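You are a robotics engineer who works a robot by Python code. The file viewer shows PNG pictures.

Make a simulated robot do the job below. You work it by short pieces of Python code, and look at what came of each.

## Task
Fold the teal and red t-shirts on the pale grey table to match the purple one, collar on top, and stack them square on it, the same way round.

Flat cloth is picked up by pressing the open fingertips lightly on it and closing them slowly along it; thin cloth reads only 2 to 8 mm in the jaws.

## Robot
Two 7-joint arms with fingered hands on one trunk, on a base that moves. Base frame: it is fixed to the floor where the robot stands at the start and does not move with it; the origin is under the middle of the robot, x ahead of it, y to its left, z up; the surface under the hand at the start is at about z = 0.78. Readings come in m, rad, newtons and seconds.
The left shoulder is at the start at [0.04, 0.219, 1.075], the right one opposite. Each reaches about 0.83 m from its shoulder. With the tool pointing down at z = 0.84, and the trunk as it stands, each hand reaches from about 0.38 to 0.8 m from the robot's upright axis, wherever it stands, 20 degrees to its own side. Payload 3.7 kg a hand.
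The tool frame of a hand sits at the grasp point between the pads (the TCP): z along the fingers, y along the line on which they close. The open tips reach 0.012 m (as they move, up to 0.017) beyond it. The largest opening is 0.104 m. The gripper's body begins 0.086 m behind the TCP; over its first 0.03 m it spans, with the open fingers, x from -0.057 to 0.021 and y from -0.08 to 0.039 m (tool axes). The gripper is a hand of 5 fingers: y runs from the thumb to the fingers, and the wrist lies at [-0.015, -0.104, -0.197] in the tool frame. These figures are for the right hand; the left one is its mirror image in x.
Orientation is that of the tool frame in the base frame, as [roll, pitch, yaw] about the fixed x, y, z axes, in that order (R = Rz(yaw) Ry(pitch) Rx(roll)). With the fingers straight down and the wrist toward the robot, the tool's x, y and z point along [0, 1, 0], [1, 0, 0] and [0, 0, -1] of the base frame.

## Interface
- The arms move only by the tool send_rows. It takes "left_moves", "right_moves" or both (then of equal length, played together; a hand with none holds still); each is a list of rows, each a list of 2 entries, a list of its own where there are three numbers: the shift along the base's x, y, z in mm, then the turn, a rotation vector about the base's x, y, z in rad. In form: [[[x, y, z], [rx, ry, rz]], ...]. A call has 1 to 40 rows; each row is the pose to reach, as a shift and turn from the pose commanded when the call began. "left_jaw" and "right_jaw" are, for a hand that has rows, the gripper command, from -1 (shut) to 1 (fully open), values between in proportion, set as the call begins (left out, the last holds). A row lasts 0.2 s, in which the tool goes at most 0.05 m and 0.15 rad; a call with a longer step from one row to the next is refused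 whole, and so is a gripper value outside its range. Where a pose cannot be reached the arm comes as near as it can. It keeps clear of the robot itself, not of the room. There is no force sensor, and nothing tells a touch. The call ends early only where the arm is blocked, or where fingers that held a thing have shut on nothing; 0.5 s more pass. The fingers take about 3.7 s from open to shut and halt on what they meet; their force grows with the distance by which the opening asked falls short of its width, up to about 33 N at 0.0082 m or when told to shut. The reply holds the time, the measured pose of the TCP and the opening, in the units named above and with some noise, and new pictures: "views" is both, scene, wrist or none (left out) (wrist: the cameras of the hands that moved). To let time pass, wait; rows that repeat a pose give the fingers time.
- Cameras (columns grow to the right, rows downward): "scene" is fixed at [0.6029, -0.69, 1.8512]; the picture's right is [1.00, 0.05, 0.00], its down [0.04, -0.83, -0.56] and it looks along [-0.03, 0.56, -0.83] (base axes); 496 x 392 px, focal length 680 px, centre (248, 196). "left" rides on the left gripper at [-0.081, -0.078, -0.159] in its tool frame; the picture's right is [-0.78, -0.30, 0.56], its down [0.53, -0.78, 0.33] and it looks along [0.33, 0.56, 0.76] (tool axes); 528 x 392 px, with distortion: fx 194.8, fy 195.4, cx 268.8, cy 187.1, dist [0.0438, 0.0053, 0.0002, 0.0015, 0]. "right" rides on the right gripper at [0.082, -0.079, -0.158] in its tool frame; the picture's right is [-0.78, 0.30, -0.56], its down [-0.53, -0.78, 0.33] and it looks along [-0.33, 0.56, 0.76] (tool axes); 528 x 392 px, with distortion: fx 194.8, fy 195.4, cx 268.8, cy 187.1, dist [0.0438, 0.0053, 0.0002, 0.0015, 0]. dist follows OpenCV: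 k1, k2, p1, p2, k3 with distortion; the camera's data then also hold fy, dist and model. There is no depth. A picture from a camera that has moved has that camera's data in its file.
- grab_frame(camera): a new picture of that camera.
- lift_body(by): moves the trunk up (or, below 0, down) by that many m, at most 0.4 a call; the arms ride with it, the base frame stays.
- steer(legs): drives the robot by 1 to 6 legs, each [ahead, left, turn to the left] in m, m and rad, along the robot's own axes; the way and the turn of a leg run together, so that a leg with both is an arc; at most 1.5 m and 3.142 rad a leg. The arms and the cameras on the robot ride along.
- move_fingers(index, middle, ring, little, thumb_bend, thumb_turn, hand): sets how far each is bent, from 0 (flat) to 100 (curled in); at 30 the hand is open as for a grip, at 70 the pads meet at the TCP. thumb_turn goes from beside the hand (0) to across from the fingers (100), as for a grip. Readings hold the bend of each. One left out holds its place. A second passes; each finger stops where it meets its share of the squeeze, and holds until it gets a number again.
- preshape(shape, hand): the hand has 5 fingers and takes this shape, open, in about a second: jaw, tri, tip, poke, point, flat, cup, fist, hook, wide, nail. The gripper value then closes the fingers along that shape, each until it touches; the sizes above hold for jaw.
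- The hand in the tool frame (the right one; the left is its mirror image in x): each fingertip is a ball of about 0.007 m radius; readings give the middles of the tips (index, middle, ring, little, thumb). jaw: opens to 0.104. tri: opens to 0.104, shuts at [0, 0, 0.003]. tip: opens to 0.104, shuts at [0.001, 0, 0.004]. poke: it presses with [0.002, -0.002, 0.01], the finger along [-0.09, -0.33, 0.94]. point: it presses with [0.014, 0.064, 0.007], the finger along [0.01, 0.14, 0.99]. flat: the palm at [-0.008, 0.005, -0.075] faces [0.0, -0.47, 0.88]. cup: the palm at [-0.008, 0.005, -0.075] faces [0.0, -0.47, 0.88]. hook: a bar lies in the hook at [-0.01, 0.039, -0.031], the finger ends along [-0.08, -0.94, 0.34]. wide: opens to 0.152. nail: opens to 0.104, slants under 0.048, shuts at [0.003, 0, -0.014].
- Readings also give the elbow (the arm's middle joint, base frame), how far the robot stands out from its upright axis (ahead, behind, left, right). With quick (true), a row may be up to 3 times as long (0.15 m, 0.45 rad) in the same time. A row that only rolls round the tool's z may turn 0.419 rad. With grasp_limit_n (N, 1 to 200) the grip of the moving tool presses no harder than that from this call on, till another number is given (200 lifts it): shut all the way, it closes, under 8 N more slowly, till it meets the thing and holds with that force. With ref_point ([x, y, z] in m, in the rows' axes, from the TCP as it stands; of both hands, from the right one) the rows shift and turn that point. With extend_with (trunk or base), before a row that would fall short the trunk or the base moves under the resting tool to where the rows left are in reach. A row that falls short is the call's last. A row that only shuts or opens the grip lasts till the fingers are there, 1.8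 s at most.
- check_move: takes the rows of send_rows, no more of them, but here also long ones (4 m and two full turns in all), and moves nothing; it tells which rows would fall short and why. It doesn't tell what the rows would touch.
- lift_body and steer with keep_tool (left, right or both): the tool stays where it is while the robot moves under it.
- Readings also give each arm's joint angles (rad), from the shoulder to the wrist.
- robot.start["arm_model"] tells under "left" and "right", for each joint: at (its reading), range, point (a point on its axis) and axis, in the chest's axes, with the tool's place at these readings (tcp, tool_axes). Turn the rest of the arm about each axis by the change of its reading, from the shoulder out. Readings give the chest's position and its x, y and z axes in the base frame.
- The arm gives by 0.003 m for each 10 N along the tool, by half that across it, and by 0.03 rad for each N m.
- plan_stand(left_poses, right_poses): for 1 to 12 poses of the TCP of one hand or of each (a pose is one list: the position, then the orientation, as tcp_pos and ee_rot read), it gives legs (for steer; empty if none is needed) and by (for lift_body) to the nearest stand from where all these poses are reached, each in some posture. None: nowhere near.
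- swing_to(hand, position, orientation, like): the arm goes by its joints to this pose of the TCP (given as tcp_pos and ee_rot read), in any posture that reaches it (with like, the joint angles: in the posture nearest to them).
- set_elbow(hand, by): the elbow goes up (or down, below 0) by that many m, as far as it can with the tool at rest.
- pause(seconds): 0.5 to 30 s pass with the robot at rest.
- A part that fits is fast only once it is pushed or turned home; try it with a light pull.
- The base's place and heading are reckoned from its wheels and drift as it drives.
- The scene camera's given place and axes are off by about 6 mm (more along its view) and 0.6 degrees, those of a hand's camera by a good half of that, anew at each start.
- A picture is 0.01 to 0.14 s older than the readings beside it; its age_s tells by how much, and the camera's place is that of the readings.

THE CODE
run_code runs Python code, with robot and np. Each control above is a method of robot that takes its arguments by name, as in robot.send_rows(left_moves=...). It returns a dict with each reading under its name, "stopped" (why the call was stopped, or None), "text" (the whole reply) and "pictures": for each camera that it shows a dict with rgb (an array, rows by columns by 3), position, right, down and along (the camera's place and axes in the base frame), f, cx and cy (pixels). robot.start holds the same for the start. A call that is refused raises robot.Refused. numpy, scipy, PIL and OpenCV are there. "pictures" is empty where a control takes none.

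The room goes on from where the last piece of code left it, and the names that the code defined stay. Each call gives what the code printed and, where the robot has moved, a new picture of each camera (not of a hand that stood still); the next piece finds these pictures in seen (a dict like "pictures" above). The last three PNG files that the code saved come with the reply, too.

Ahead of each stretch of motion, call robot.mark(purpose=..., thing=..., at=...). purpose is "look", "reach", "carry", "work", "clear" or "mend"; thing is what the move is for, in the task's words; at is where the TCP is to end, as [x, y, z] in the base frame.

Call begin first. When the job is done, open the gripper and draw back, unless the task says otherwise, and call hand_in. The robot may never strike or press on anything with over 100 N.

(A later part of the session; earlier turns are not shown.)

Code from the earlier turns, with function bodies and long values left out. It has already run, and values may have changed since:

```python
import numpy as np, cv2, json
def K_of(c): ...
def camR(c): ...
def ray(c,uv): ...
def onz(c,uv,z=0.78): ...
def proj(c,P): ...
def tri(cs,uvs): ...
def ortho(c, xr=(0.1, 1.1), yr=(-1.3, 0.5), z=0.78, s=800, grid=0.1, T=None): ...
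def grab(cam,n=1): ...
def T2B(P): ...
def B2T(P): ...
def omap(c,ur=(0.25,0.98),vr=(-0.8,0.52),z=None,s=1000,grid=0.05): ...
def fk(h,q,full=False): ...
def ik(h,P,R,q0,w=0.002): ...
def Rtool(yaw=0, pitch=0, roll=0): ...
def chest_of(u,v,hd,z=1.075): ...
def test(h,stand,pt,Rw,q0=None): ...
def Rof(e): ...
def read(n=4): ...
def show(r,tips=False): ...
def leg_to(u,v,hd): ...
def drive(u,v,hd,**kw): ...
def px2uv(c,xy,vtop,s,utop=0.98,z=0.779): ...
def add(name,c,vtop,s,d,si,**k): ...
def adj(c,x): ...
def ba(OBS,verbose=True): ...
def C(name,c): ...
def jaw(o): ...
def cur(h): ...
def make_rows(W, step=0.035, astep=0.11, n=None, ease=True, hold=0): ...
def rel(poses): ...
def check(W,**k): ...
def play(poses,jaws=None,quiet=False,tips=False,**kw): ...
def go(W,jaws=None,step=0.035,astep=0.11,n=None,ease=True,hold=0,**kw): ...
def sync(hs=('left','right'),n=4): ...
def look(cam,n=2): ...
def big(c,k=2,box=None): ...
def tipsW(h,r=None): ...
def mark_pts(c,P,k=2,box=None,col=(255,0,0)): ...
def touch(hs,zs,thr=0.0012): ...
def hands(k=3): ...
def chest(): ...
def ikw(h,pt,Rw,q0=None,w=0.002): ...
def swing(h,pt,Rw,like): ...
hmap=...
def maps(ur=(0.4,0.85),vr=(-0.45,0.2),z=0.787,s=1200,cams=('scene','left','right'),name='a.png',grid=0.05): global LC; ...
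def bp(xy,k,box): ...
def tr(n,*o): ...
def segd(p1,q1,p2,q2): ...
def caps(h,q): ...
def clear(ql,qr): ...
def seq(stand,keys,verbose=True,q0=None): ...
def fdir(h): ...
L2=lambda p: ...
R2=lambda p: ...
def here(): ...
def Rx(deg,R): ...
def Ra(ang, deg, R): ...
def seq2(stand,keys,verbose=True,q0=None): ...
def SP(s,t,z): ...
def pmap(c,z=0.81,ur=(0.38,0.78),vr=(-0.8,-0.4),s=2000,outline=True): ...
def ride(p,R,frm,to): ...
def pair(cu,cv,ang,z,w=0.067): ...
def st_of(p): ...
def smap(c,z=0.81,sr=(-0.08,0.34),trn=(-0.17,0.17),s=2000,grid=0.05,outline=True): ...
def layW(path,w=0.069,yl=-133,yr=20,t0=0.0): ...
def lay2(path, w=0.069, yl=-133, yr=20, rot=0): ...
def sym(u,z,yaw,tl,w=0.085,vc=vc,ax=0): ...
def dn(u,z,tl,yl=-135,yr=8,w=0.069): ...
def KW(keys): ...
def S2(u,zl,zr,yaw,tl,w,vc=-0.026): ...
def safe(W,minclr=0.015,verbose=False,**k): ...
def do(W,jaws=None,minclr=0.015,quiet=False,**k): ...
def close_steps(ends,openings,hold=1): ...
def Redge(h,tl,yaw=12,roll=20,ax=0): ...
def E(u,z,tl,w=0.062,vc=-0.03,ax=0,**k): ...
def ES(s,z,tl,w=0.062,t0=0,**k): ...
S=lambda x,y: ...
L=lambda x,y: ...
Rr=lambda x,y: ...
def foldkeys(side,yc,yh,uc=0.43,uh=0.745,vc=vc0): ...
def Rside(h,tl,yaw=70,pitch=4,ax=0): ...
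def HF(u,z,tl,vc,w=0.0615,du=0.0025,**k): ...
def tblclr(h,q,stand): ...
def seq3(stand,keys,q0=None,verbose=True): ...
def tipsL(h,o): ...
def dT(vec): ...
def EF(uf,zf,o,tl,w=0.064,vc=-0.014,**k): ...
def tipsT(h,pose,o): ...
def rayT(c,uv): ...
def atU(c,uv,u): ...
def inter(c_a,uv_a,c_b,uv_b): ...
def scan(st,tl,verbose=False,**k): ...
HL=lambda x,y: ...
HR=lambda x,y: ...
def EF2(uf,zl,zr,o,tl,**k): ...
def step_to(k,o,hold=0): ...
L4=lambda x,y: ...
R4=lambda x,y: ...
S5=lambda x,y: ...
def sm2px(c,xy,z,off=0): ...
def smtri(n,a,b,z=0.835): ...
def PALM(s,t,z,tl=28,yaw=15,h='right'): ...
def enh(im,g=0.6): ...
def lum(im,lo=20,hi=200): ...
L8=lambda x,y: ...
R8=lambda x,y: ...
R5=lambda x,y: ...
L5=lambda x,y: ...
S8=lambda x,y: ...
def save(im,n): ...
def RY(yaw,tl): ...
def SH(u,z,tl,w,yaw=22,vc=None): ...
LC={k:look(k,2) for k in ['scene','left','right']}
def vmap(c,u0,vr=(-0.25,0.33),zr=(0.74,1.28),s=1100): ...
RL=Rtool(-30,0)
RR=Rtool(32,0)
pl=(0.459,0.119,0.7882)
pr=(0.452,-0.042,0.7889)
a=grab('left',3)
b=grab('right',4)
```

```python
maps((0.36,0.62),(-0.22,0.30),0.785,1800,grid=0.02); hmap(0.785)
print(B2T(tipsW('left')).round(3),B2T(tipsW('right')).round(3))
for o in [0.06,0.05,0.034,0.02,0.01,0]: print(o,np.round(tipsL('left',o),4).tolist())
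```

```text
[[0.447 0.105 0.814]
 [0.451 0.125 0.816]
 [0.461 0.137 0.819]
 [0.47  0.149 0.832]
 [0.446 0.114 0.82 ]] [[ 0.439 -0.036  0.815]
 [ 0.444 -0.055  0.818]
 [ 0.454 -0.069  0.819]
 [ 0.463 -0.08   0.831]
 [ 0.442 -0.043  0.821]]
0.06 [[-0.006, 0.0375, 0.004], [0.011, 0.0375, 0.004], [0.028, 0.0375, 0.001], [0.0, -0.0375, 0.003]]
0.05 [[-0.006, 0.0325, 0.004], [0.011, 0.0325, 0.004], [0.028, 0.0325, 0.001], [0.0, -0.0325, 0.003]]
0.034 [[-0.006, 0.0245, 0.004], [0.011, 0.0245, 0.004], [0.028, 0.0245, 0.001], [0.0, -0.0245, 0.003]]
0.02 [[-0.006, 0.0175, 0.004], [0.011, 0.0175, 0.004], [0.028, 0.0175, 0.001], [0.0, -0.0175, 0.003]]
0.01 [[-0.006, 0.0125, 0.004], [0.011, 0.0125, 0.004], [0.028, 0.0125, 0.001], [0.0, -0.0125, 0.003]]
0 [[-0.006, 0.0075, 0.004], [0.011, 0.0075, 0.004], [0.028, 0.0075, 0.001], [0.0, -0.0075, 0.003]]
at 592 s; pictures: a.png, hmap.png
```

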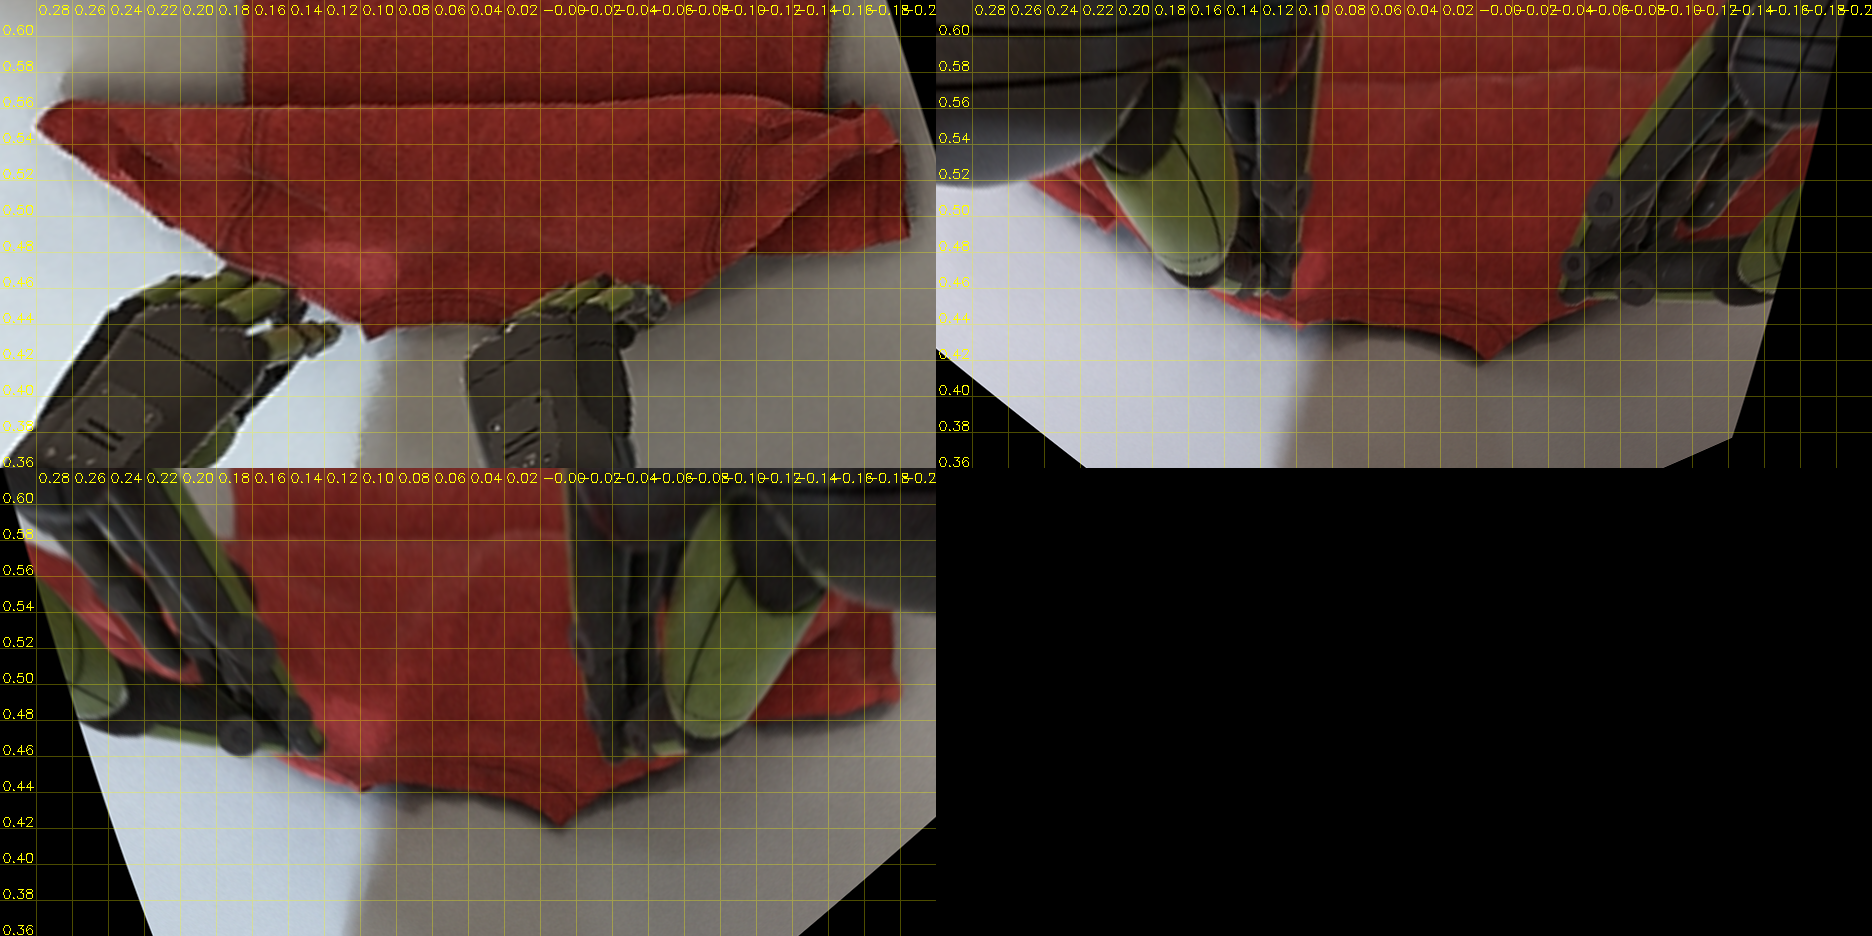

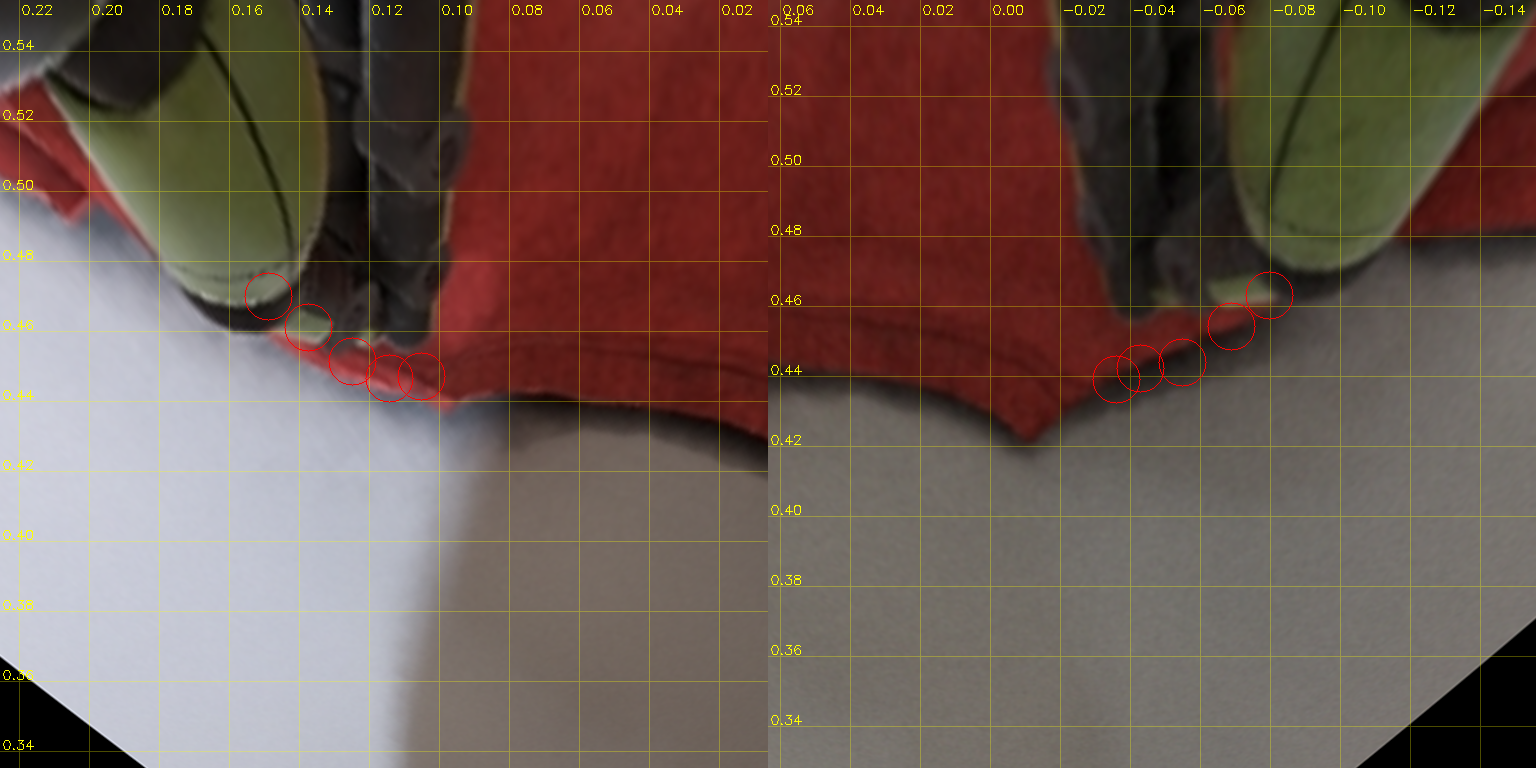

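```python
RL=Rtool(-28,5); RR=Rtool(30,5)
pl=(0.450,0.126,0.7882); pr=(0.446,-0.046,0.7889)
step_to([((0.447,0.122,0.815),RL),((0.442,-0.046,0.815),RR)],0.044,hold=3)
do(KW([[(pl,RL),(pr,RR)]]),step=0.012)
print(B2T(tipsW('left')).round(3),B2T(tipsW('right')).round(3))
hmap(0.783)
```

```text
0.044 0.0442 0.0446 [[0.47, 0.813], [0.479, 0.814], [0.421, 0.81]] [[0.464, 0.812], [0.474, 0.814], [0.416, 0.809]] None
3 rows clr 61 cam-cam (now 61) ikerr 0 | every row is in reach 
t 593.9 stopped None
  left T [0.4492 0.1255 0.792 ] err mm [-0.8 -0.5  3.8] rot err [-0.003  0.001 -0.   ] open 0.0442 q [ 1.17  0.83 -1.51  2.27  0.59 -1.16  1.08]
  right T [ 0.4451 -0.0454  0.7934] err mm [-0.9  0.6  4.5] rot err [ 0.003 -0.002  0.   ] open 0.0442 q [ 1.41  0.86 -1.78  2.29  0.59 -1.03  1.2 ]
  base T [0.044 0.043] 0.1 chest z 1.0761
[[0.473 0.107 0.79 ]
 [0.481 0.122 0.791]
 [0.488 0.136 0.795]
 [0.497 0.15  0.806]
 [0.423 0.139 0.787]] [[ 0.469 -0.026  0.792]
 [ 0.476 -0.04   0.793]
 [ 0.484 -0.055  0.796]
 [ 0.494 -0.068  0.809]
 [ 0.419 -0.06   0.788]]
at 594 s; pictures: scene, right, left, hmap.png
```

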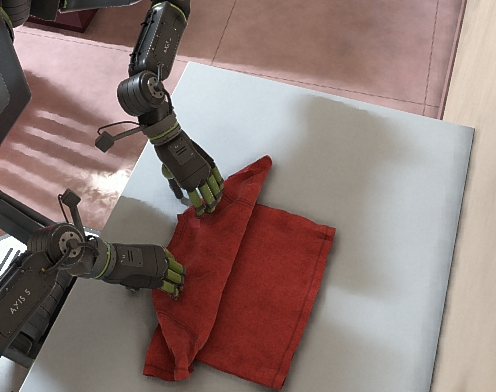

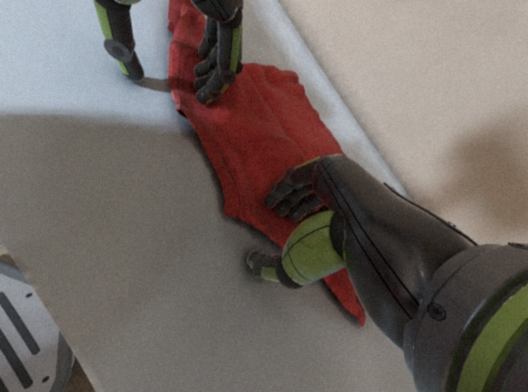

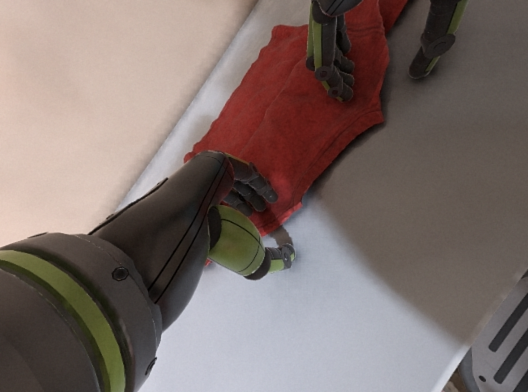

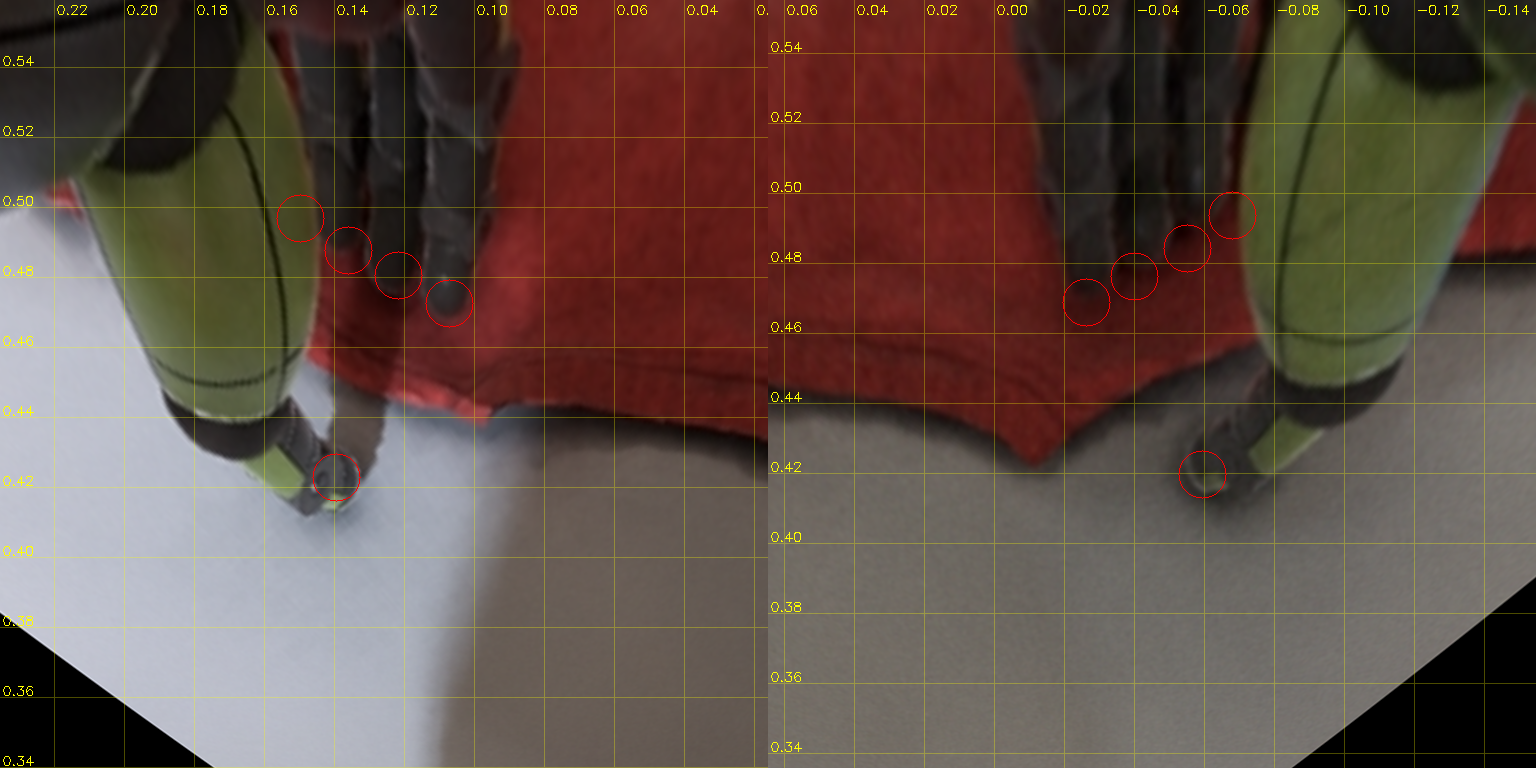

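```python
RL=Rtool(-28,3); RR=Rtool(30,3)
pl=(0.450,0.119,0.7885); pr=(0.446,-0.039,0.7892)
close_steps({'left':(pl,RL),'right':(pr,RR)},[0.034,0.024,0.013,0.0])
print(B2T(tipsW('left')).round(3),B2T(tipsW('right')).round(3))
a=grab('left',3);b=grab('right',4)
save(np.hstack([big(a,3,(130,20,430,330)),big(b,3,(100,20,400,330))]),'hands.png')
```

```text
0 594.6 {'left': (0.0363, np.float64(2.3)), 'right': (0.0373, np.float64(3.9))} None
1 595.4 {'left': (0.0231, np.float64(1.9)), 'right': (0.0211, np.float64(-0.1))} None
2 596.4 {'left': (0.0129, np.float64(1.1)), 'right': (0.0152, np.float64(0.1))} None
3 597.4 {'left': (0.0, np.float64(2.8)), 'right': (0.0059, np.float64(0.9))} None
[[0.453 0.11  0.786]
 [0.46  0.127 0.787]
 [0.464 0.141 0.79 ]
 [0.474 0.155 0.803]
 [0.443 0.122 0.785]] [[ 0.453 -0.027  0.788]
 [ 0.459 -0.045  0.789]
 [ 0.466 -0.06   0.791]
 [ 0.475 -0.072  0.803]
 [ 0.449 -0.037  0.793]]
at 599 s; pictures: scene, right, left, hands.png
```

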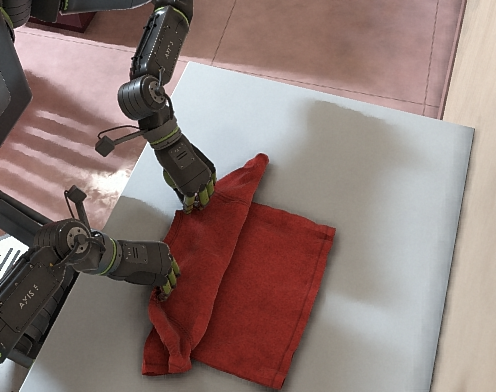

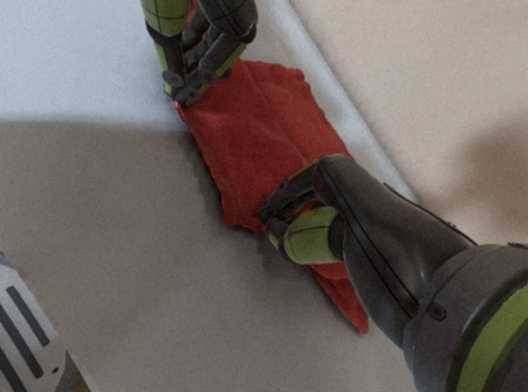

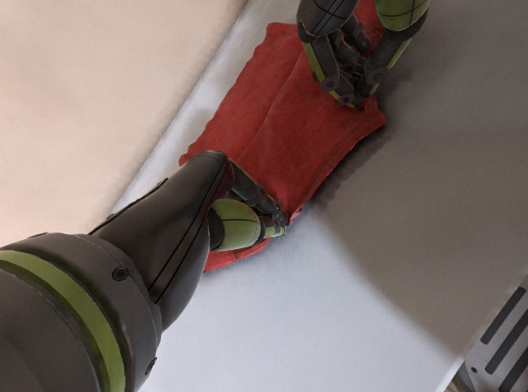

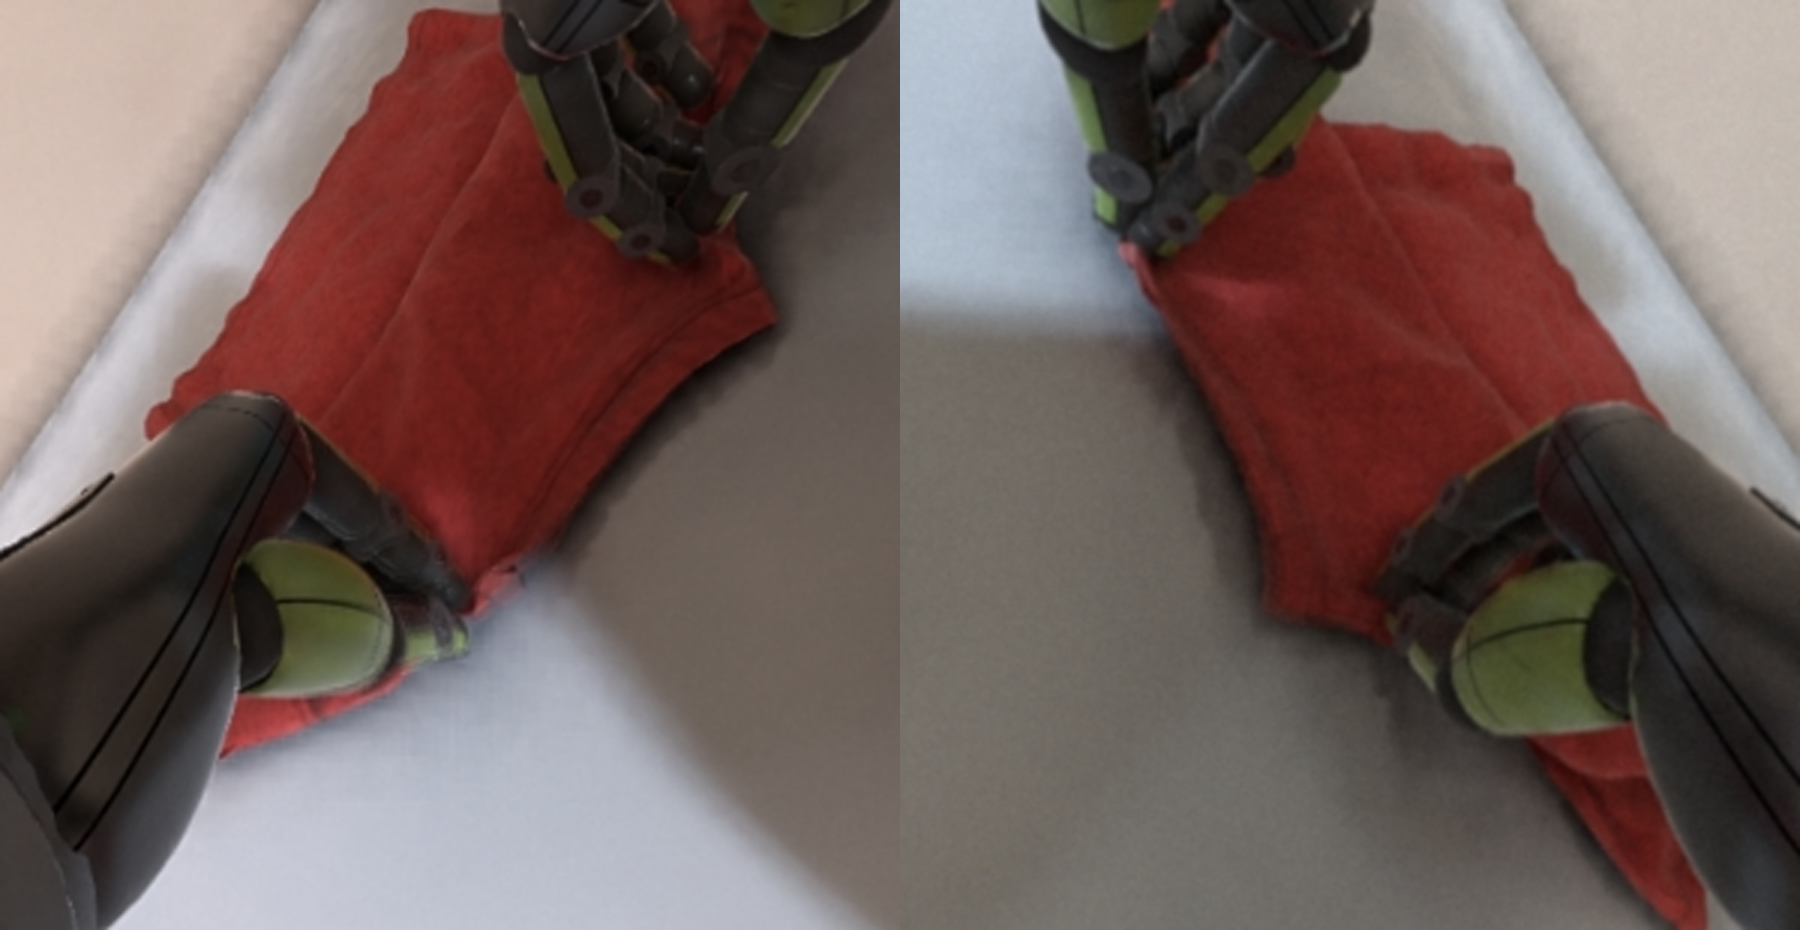

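```python
do(KW([[((0.432,0.116,0.815),RL),((0.428,-0.042,0.815),RR)]]),step=0.012)
print(B2T(tipsW('left')).round(3),B2T(tipsW('right')).round(3))
a=grab('left',3);b=grab('right',4)
save(np.hstack([big(a,3,(130,20,430,330)),big(b,3,(100,20,400,330))]),'hands.png')
```

```text
4 rows clr 44 cam-cam (now 45) ikerr 0 | every row is in reach 
t 600.1 stopped None
  left T [0.4319 0.1157 0.8146] err mm [-0.1 -0.3 -0.4] rot err [-0.003 -0.001 -0.002] open 0.0 q [ 1.24  0.79 -1.5   2.33  0.67 -1.26  1.12]
  right T [ 0.4284 -0.0423  0.8143] err mm [ 0.4 -0.3 -0.7] rot err [ 0.004 -0.004  0.001] open 0.0003 q [ 1.48  0.85 -1.76  2.36  0.68 -1.1   1.21]
  base T [0.044 0.043] 0.1 chest z 1.0757
[[0.432 0.108 0.81 ]
 [0.44  0.124 0.811]
 [0.447 0.139 0.815]
 [0.456 0.151 0.827]
 [0.434 0.117 0.814]] [[ 0.434 -0.031  0.811]
 [ 0.44  -0.048  0.811]
 [ 0.445 -0.065  0.813]
 [ 0.452 -0.077  0.826]
 [ 0.43  -0.039  0.816]]
at 601 s; pictures: scene, right, left, hands.png
```

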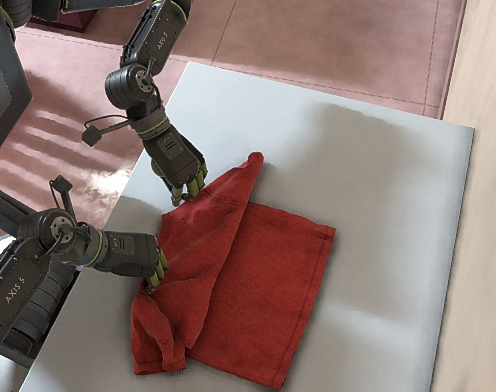

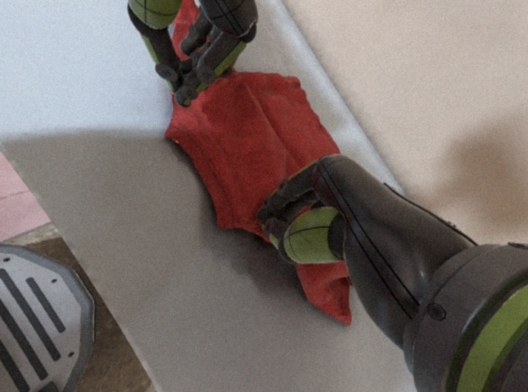

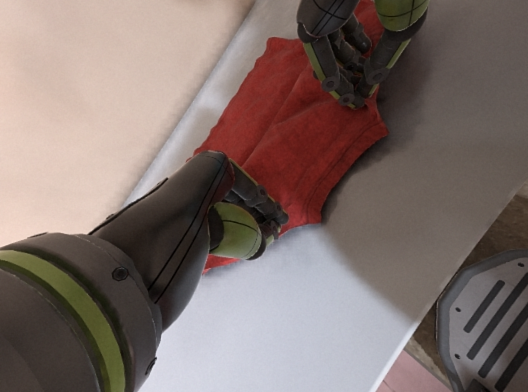

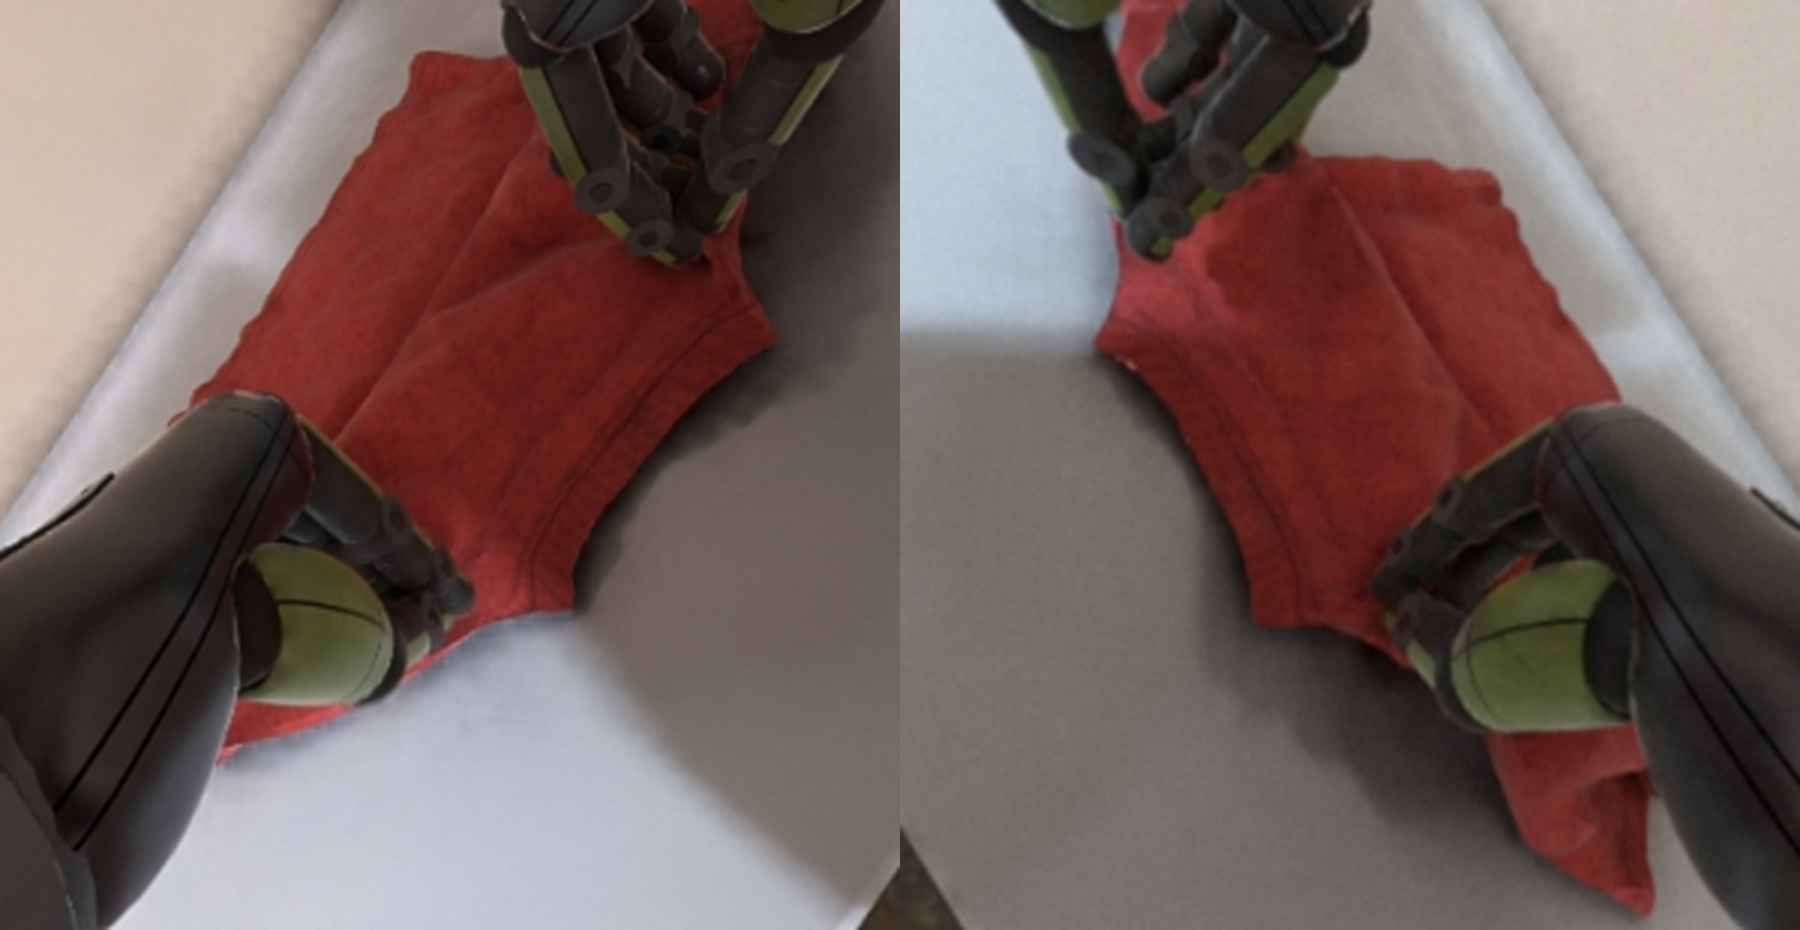

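```python
maps((0.36,0.62),(-0.22,0.30),0.783,1800,grid=0.02); hmap(0.783)
```

```text
at 601 s; pictures: a.png, hmap.png
```

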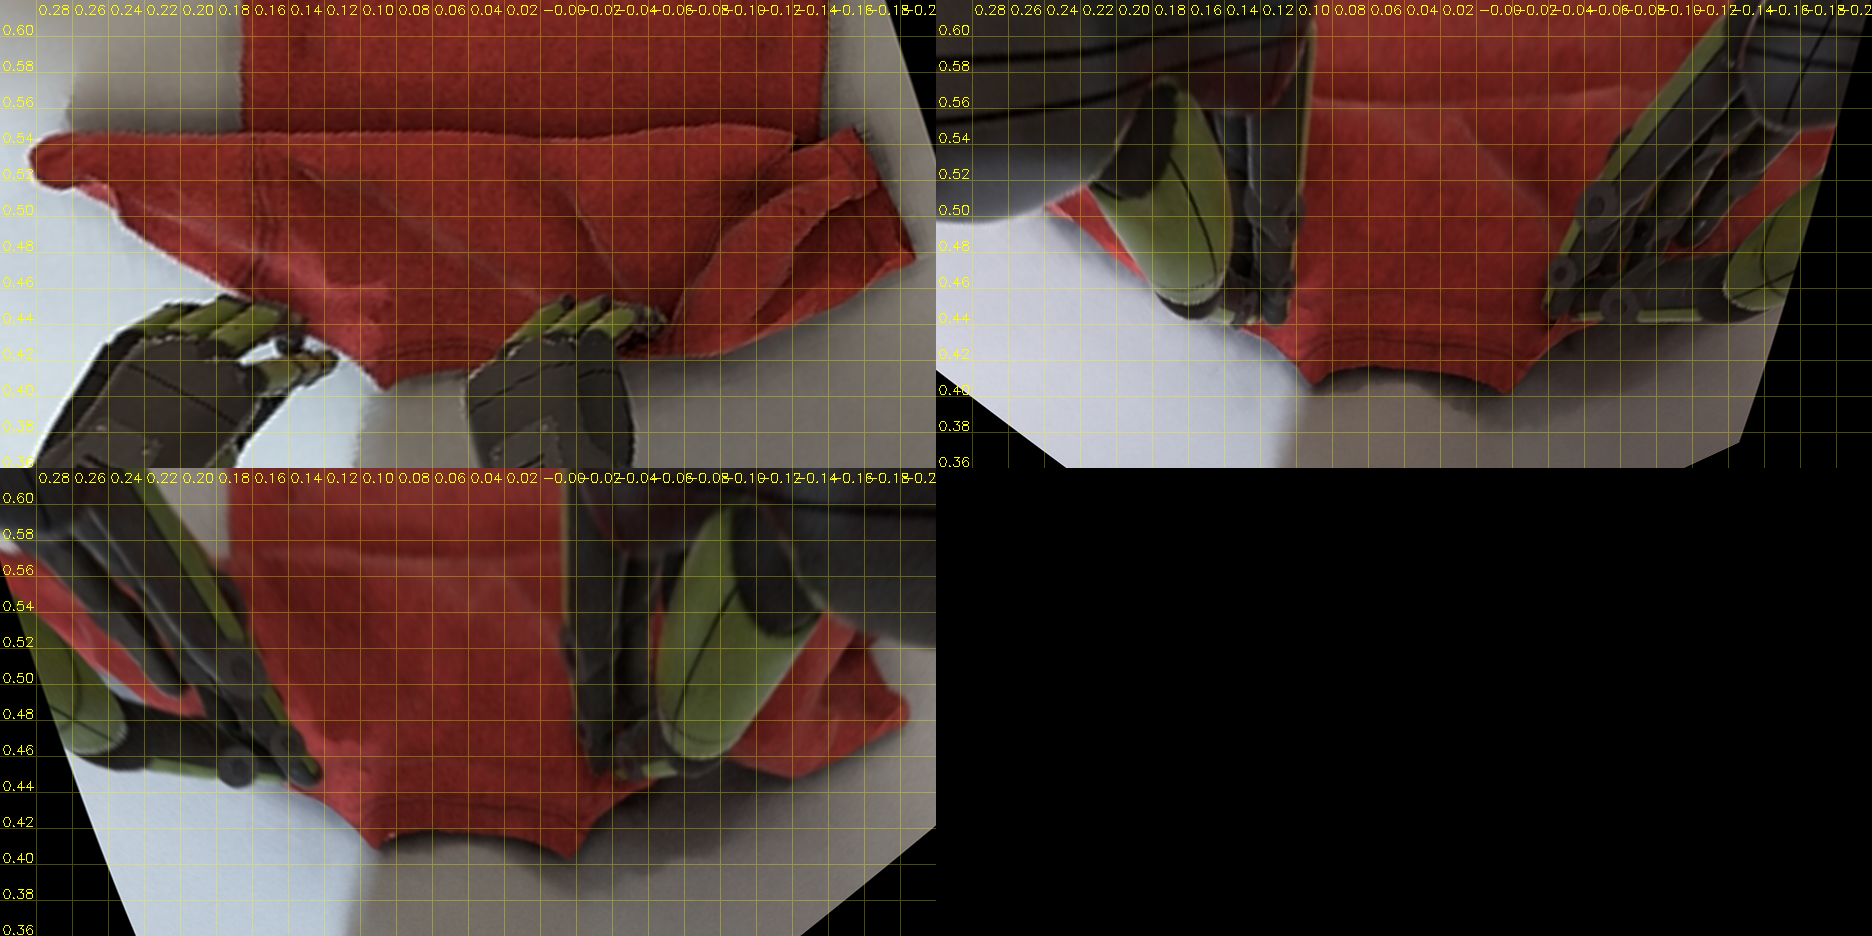

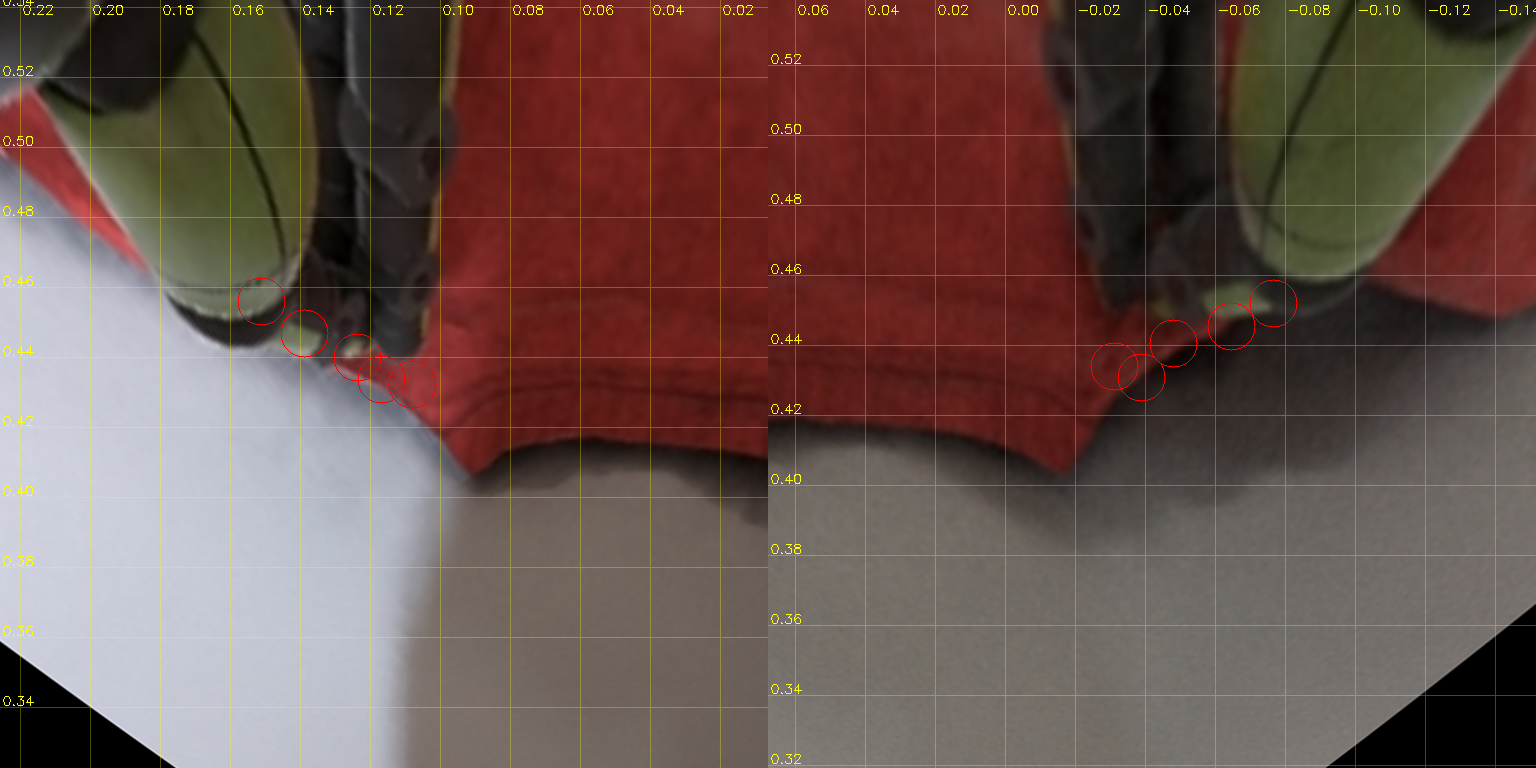

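```python
maps((0.35,0.78),(-0.26,0.32),0.783,1600,cams=('scene','left','right'))
save(np.hstack([big(LC['scene'],4,(100,130,350,392))[:1000],enh(big(LC['right'],5,(190,140,390,340)))]),'b.png')
```

```text
at 601 s; pictures: a.png, b.png
```

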